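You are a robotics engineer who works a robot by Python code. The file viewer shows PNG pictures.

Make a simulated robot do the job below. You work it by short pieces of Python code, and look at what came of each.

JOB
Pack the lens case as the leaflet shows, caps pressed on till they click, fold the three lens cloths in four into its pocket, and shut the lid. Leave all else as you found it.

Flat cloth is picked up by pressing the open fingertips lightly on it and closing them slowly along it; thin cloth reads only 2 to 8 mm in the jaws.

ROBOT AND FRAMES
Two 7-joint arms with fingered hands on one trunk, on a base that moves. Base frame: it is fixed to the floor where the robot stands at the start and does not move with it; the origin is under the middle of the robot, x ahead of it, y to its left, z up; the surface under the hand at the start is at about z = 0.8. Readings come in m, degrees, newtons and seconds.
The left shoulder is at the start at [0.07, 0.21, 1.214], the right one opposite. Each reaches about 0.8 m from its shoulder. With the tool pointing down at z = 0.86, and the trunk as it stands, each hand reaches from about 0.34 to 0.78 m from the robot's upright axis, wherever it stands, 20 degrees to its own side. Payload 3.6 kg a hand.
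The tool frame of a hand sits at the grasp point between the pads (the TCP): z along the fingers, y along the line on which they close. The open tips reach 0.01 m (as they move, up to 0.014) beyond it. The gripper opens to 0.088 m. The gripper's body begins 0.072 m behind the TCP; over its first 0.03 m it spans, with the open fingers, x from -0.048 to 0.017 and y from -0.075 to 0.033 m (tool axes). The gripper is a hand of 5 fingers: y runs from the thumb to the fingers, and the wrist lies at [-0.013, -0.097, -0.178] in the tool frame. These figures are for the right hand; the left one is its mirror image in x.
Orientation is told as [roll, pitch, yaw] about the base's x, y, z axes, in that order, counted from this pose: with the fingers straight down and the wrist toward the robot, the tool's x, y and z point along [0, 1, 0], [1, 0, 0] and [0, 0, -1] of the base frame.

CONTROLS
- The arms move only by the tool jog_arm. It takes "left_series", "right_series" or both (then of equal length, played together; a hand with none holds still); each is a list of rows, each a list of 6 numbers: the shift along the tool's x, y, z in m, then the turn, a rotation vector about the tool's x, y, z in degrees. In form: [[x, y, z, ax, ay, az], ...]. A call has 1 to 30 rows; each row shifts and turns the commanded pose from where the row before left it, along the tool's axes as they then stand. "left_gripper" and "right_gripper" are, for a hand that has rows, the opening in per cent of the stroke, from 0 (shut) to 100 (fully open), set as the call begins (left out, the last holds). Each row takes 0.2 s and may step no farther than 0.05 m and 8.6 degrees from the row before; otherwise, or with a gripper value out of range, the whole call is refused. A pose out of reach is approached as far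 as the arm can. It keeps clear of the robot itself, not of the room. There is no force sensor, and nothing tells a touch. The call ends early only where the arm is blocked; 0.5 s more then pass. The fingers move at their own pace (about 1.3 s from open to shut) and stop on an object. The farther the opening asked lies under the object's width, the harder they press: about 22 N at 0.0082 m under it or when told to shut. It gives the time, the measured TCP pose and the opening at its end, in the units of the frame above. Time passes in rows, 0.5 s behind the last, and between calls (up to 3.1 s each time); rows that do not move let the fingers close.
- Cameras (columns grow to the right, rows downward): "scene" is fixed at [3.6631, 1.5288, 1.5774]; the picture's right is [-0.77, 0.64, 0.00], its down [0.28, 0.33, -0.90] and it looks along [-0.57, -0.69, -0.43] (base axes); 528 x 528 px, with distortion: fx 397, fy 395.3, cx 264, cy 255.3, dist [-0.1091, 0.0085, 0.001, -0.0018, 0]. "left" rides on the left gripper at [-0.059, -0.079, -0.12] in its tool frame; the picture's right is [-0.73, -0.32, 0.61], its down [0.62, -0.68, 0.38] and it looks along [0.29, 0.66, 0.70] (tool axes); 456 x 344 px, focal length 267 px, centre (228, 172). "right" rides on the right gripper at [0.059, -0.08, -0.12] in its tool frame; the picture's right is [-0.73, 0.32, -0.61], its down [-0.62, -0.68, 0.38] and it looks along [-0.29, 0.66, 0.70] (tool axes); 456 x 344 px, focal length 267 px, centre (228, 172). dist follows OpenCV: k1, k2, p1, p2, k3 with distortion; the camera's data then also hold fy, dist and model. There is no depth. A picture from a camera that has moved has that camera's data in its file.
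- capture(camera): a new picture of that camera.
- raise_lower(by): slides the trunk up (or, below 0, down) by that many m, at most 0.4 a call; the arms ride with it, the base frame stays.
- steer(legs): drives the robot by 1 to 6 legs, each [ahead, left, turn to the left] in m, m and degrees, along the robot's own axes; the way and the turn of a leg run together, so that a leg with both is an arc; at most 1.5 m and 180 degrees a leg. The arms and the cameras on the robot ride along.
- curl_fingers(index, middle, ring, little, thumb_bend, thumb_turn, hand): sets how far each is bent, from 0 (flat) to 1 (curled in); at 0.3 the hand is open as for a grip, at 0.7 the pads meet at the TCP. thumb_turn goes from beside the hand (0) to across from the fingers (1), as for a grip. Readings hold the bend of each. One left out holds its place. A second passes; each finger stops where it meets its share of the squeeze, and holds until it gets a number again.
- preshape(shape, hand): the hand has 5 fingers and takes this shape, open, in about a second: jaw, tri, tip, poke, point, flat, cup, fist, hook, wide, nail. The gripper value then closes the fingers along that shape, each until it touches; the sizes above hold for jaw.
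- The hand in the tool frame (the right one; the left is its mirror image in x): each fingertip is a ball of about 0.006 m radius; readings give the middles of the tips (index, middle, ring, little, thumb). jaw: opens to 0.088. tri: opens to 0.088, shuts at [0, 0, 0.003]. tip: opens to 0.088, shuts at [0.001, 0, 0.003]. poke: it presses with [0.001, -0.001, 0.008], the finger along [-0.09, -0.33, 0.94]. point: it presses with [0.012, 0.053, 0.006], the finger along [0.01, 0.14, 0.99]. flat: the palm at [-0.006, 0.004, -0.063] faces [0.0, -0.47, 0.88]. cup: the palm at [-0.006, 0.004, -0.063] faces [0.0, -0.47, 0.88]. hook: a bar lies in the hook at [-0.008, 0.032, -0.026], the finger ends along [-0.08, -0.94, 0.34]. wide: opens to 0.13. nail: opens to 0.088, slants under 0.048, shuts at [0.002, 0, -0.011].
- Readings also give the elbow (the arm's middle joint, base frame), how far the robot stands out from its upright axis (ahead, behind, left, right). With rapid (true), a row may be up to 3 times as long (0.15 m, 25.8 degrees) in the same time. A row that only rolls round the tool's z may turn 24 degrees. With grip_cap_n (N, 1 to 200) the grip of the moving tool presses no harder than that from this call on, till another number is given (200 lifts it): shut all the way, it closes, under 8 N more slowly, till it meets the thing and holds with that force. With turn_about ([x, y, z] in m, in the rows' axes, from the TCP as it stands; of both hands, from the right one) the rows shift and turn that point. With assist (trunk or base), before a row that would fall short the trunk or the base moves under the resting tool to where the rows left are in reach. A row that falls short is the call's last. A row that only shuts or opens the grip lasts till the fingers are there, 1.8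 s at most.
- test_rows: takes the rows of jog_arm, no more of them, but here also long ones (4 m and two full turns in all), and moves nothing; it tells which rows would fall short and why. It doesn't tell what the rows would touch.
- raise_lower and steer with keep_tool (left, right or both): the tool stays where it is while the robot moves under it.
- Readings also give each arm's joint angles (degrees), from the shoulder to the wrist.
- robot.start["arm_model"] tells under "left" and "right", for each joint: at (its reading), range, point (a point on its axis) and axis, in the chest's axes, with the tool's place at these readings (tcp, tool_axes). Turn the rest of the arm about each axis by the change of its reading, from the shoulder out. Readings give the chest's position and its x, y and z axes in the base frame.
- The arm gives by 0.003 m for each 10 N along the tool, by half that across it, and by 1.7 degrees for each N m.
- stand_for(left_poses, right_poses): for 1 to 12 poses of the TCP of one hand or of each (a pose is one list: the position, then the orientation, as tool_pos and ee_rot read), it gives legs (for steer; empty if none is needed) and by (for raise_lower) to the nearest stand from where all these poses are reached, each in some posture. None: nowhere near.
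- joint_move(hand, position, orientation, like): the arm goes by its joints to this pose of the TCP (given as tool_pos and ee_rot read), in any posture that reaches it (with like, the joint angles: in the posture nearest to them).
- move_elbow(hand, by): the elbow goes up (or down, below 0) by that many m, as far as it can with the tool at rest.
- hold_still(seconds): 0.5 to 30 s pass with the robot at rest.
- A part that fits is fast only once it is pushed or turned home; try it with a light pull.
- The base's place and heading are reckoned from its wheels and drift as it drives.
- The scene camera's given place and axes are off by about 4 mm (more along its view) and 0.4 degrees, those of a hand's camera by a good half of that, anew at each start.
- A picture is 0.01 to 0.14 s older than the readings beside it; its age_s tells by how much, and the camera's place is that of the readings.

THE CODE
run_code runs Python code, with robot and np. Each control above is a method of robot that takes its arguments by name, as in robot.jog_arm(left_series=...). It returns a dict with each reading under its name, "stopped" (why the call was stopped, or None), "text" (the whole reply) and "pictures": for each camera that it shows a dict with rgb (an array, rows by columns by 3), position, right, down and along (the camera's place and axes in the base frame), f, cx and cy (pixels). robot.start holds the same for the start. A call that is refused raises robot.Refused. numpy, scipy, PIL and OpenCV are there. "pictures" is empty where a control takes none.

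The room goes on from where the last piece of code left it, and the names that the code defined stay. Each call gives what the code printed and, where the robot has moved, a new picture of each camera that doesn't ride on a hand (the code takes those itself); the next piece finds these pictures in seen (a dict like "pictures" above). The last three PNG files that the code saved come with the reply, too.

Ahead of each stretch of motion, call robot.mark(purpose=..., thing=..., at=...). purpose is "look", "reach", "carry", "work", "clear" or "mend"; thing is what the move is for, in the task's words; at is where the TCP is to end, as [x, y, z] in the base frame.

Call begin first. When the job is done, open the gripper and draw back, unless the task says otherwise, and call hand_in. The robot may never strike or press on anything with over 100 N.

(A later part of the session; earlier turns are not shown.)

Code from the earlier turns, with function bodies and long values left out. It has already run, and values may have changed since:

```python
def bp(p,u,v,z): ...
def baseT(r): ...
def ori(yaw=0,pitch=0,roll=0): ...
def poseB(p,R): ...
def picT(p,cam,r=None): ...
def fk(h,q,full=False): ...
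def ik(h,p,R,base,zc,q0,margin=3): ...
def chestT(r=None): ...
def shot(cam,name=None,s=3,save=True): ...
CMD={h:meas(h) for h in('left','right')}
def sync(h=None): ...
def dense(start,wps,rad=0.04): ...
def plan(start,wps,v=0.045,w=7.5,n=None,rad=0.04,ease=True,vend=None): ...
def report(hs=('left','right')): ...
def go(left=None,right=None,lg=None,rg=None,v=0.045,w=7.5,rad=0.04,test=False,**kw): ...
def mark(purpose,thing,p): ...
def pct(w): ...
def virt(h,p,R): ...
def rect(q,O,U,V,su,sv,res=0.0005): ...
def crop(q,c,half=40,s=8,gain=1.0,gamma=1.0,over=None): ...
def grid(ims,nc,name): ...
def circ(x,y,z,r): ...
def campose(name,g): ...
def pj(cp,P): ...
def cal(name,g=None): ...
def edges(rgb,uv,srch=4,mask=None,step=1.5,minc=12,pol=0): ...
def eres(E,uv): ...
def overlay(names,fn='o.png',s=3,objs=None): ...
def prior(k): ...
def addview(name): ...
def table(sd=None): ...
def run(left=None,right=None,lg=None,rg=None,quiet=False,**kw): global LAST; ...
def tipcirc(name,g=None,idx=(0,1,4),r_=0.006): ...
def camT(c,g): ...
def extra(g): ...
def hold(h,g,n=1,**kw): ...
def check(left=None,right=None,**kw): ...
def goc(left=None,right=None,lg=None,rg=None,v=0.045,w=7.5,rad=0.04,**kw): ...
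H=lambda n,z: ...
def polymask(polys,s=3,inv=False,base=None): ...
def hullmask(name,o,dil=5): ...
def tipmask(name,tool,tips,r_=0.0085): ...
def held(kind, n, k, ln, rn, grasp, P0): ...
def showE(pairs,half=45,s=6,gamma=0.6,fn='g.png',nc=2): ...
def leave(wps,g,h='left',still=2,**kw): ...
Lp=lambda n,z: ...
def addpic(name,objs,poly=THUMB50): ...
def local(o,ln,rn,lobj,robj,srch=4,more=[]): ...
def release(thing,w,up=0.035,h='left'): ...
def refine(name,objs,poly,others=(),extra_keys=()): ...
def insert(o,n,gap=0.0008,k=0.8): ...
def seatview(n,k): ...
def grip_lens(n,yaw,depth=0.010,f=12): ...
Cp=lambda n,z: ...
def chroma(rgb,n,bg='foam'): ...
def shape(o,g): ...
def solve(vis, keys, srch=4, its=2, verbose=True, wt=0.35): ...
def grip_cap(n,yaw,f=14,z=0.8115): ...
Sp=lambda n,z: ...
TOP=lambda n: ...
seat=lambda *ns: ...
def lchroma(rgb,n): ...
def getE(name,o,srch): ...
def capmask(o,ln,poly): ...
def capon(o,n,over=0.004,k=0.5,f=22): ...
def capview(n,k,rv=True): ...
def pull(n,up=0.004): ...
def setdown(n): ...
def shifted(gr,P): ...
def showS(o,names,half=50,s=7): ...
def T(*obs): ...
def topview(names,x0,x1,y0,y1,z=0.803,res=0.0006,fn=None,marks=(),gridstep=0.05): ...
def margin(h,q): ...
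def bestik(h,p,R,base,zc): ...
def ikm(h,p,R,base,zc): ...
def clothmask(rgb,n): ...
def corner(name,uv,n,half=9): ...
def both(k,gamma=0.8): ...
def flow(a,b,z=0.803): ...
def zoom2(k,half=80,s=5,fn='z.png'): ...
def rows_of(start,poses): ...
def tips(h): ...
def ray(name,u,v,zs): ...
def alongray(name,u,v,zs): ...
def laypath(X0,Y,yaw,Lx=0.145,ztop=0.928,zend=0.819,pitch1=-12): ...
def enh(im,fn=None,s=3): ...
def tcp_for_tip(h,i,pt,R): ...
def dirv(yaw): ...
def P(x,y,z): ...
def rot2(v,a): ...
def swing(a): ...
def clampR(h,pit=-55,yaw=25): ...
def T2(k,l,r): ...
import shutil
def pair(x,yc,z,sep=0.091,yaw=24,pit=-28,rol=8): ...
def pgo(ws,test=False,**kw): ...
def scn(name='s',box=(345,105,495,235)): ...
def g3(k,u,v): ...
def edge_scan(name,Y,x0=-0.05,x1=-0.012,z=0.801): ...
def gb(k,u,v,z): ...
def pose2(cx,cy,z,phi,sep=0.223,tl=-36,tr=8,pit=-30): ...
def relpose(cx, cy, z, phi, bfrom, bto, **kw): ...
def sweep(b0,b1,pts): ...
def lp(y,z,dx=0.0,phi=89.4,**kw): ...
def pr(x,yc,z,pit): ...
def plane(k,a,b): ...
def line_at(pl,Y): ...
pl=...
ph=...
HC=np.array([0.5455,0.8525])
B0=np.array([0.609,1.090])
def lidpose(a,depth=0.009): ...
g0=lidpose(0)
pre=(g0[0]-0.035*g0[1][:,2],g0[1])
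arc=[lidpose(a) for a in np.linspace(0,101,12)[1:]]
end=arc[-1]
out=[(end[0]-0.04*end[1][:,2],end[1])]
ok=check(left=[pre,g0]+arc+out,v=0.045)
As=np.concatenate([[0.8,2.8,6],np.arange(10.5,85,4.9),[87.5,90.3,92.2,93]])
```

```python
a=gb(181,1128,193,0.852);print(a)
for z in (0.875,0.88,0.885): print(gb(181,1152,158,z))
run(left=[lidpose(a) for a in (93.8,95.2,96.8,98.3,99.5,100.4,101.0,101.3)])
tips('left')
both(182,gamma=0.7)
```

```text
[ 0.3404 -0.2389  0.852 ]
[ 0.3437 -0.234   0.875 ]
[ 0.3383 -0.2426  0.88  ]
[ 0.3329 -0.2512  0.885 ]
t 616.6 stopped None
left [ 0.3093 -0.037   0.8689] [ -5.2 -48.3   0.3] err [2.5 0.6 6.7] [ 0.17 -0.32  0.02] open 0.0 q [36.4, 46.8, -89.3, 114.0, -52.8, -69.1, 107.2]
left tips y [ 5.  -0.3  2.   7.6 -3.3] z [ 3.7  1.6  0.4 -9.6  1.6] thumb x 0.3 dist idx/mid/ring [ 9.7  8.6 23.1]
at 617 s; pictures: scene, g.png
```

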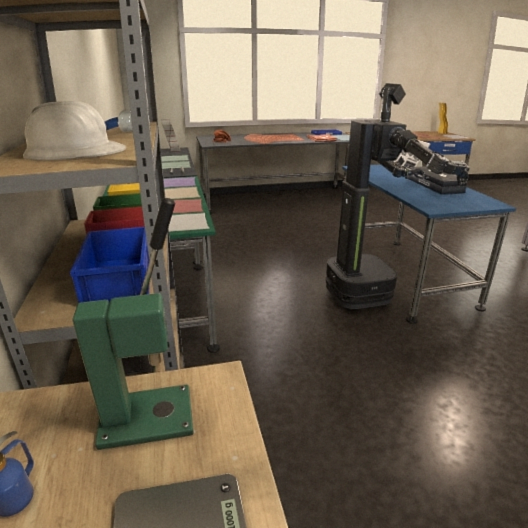

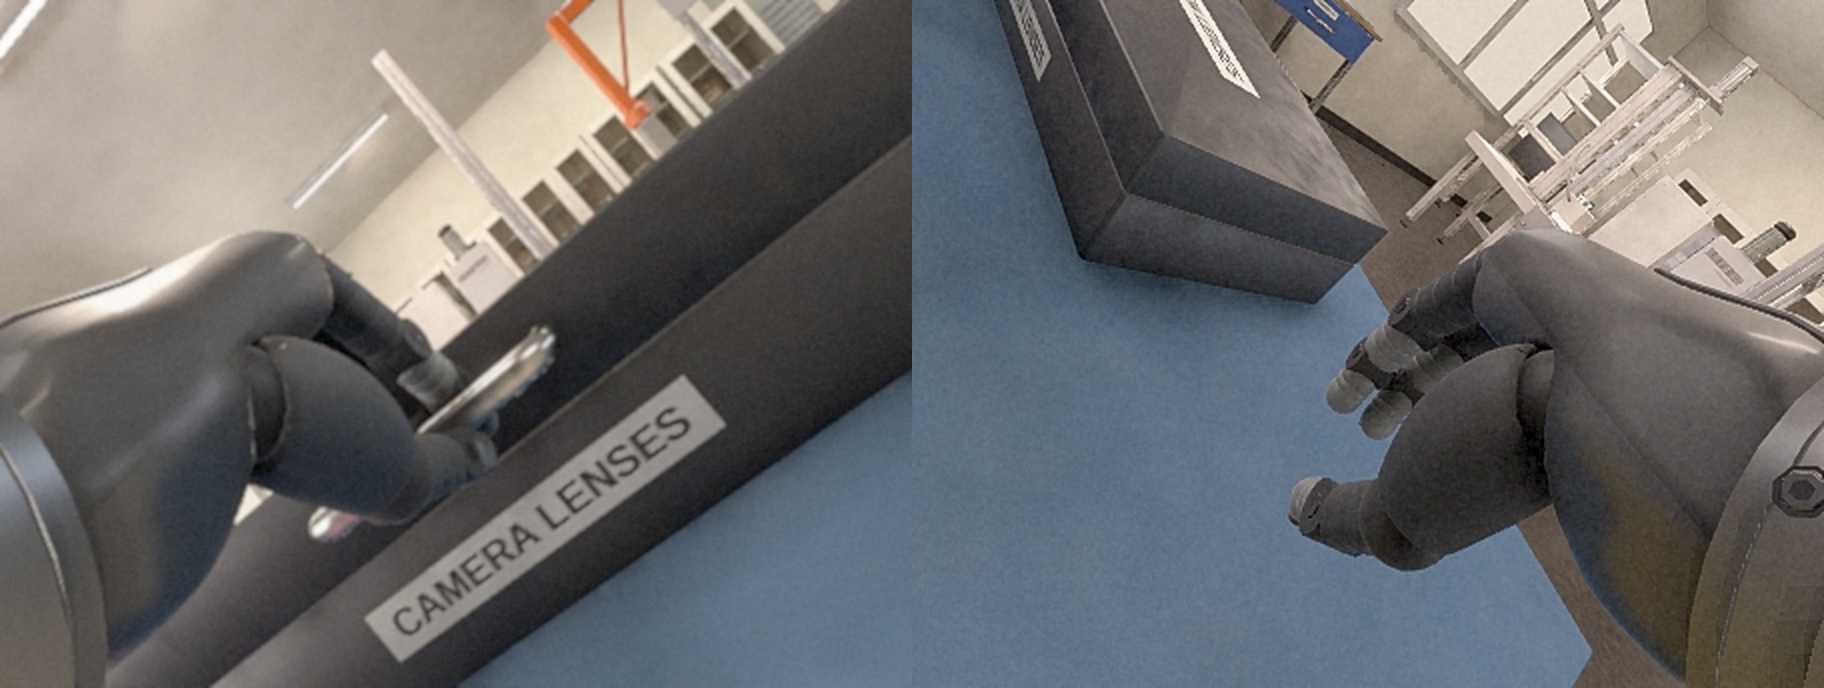

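```python
Re=lidpose(101)[1]; p0=P(0.3085,-0.0376,0.872)
out=[(p0-0.05*Re[:,2],Re),(P(0.25,0.03,0.96),ori(-12,-25))]
ok=check(left=[(p0,Re)]+out,v=0.03);print(ok)
if ok:
    mark('clear','lid',out[-1][0])
    run(left=[(p0,Re)]*3,lg=pct(0.028))
    go(left=out,v=0.025,rad=0.02)
    both(183,gamma=0.7);scn(box=(345,125,495,235))
```

```text
True
t 618.5 stopped None
left [ 0.3073 -0.0371  0.8728] [ -5.3 -48.    0.4] err [-1.2  0.5  0.8] [ 0.27 -0.02 -0.  ] open 0.0283 q [36.5, 47.0, -88.9, 114.9, -51.8, -69.1, 106.1]
t 620.3 stopped None
left [0.2494 0.0306 0.9608] [-12.2 -25.   -0. ] err [-0.6  0.6  0.8] [-0.  -0.  -0.2] open 0.0283 q [43.5, 74.7, -75.1, 143.0, -3.3, -56.0, 81.1]
at 620 s; pictures: scene, g.png, s.png
```

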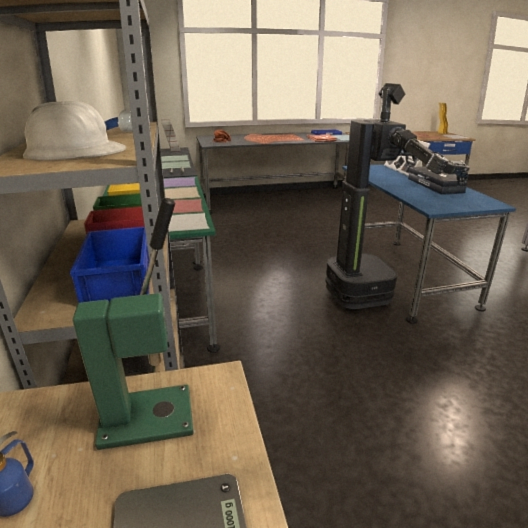

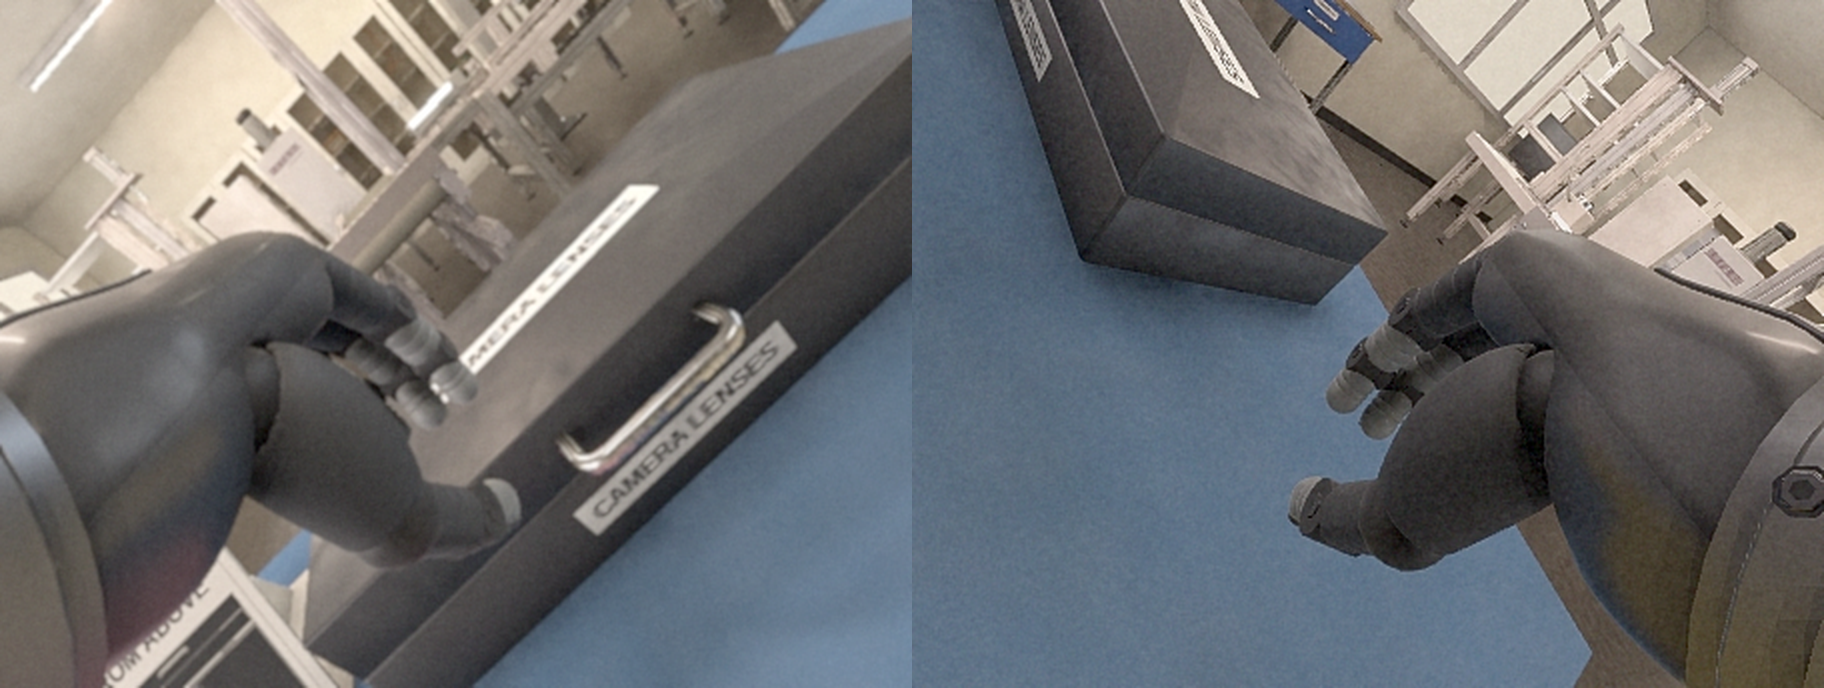

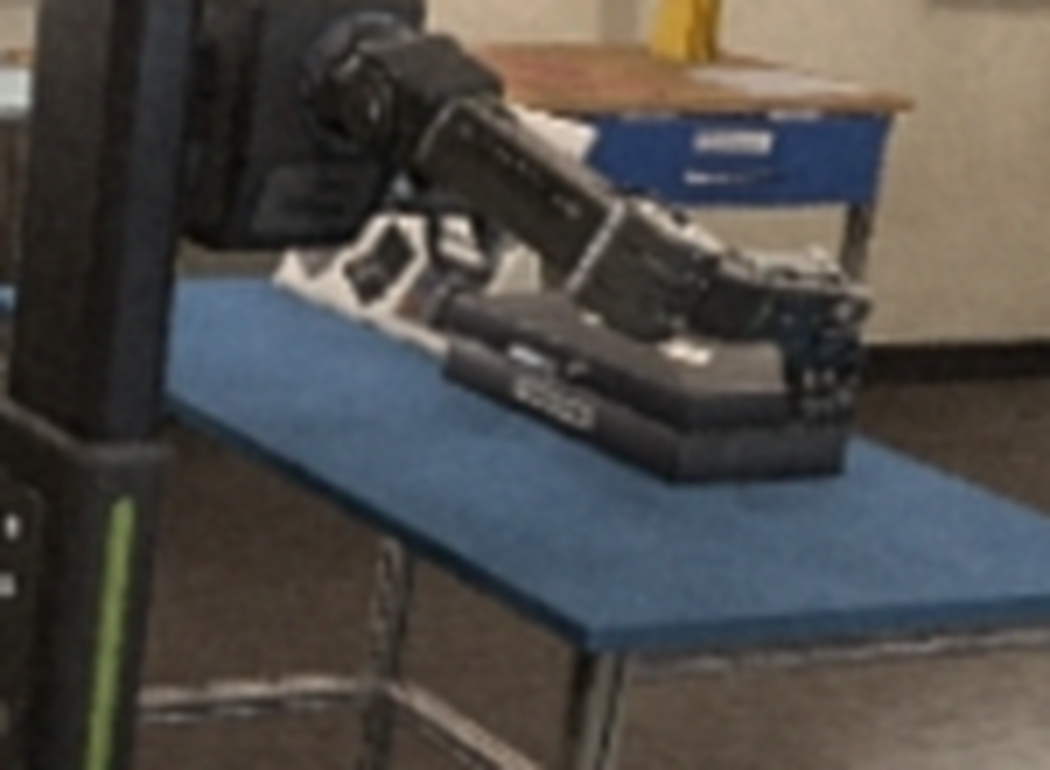

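```python
mark('clear','lens case',P(-0.05,0.03,0.96))
hold('left',100,1) if False else run(left=[CMD['left']],right=[CMD['right']],lg=100,rg=100,quiet=True)
LAST=robot.steer(legs=[[-0.3,0,0]]);sync();print(LAST['stopped'],baseT(LAST));report()
both(184,gamma=0.75);scn(box=(335,115,515,235))
```

```text
None (np.float64(-0.4878510584802026), np.float64(-0.1701493307061355), 1.299999999999983)
t 624.6 stopped None
left [-0.0576  0.0277  0.9597] [-12.1 -24.9   0. ] err [0. 0. 0.] [0. 0. 0.] open 0.0861 q [43.6, 74.7, -75.1, 142.9, -3.2, -56.0, 81.0]
right [ 0.0021 -0.4421  0.9301] [ 44.7 -19.8   0.2] err [0. 0. 0.] [0. 0. 0.] open 0.0867 q [12.9, 74.2, -29.6, 110.1, 99.5, -28.1, -35.8]
at 625 s; pictures: scene, g.png, s.png
```

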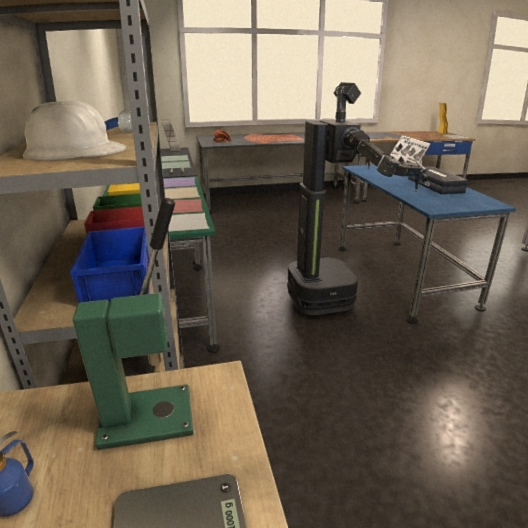

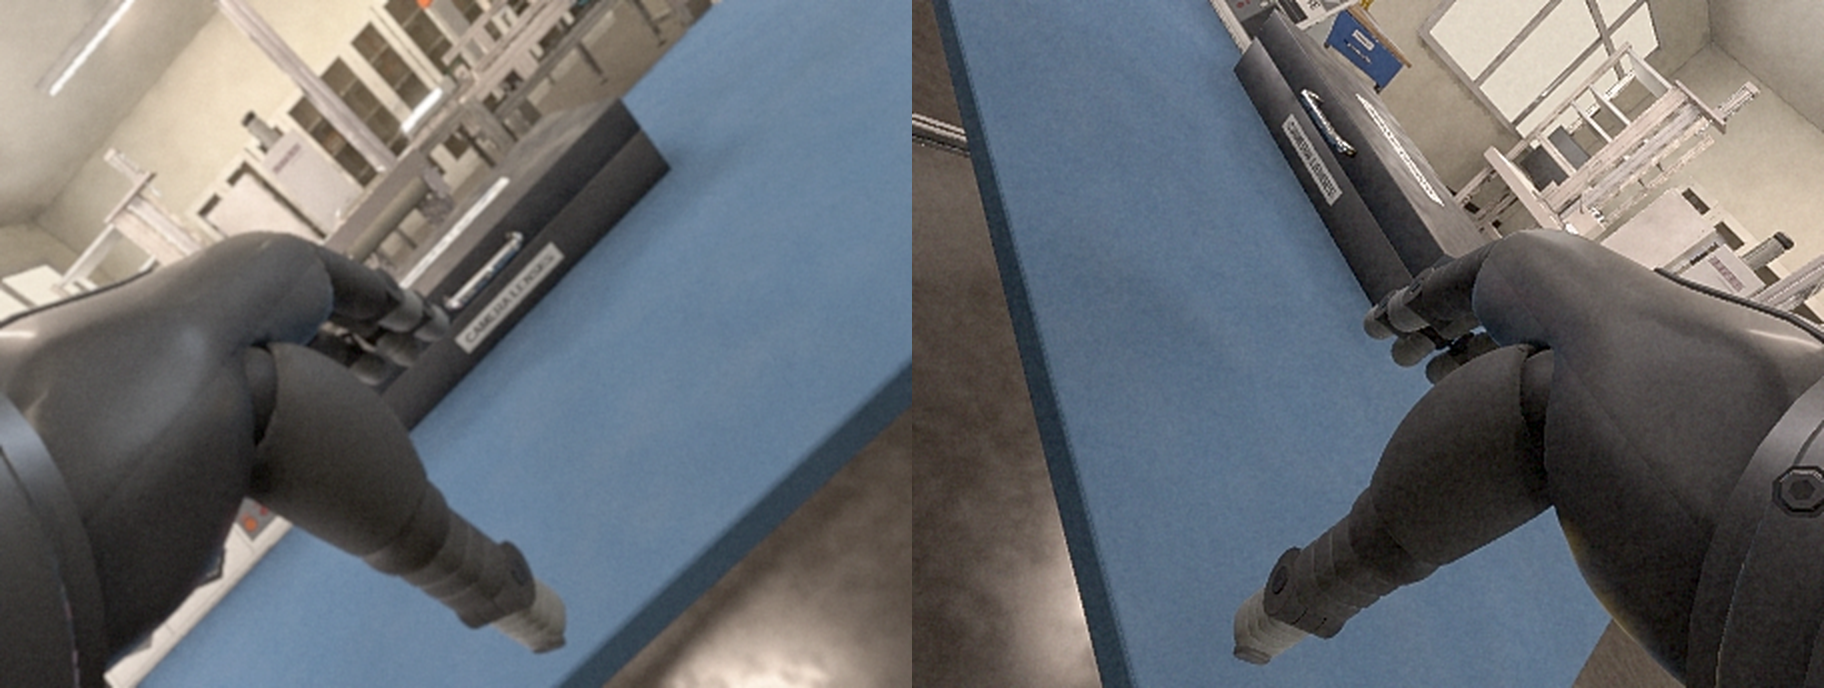

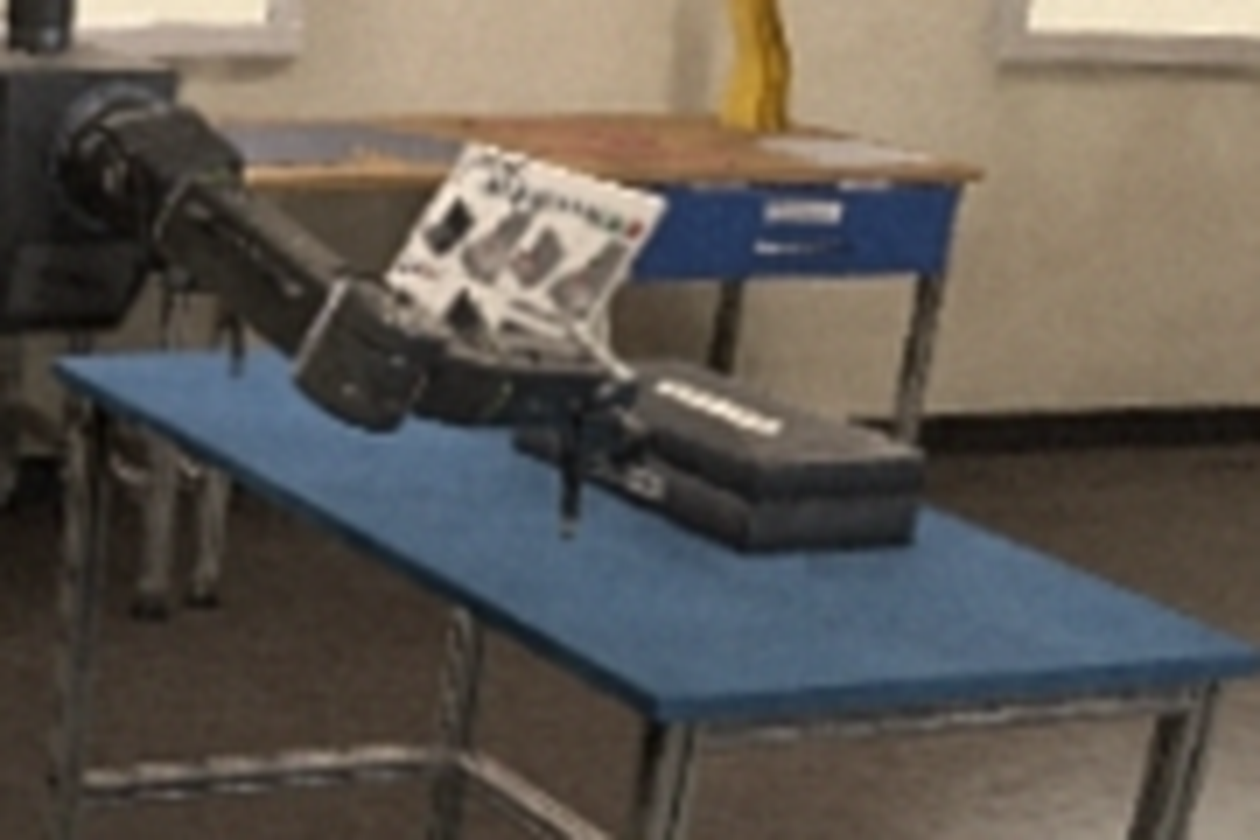

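Request:
hand_in()

```text
Handed in.
```

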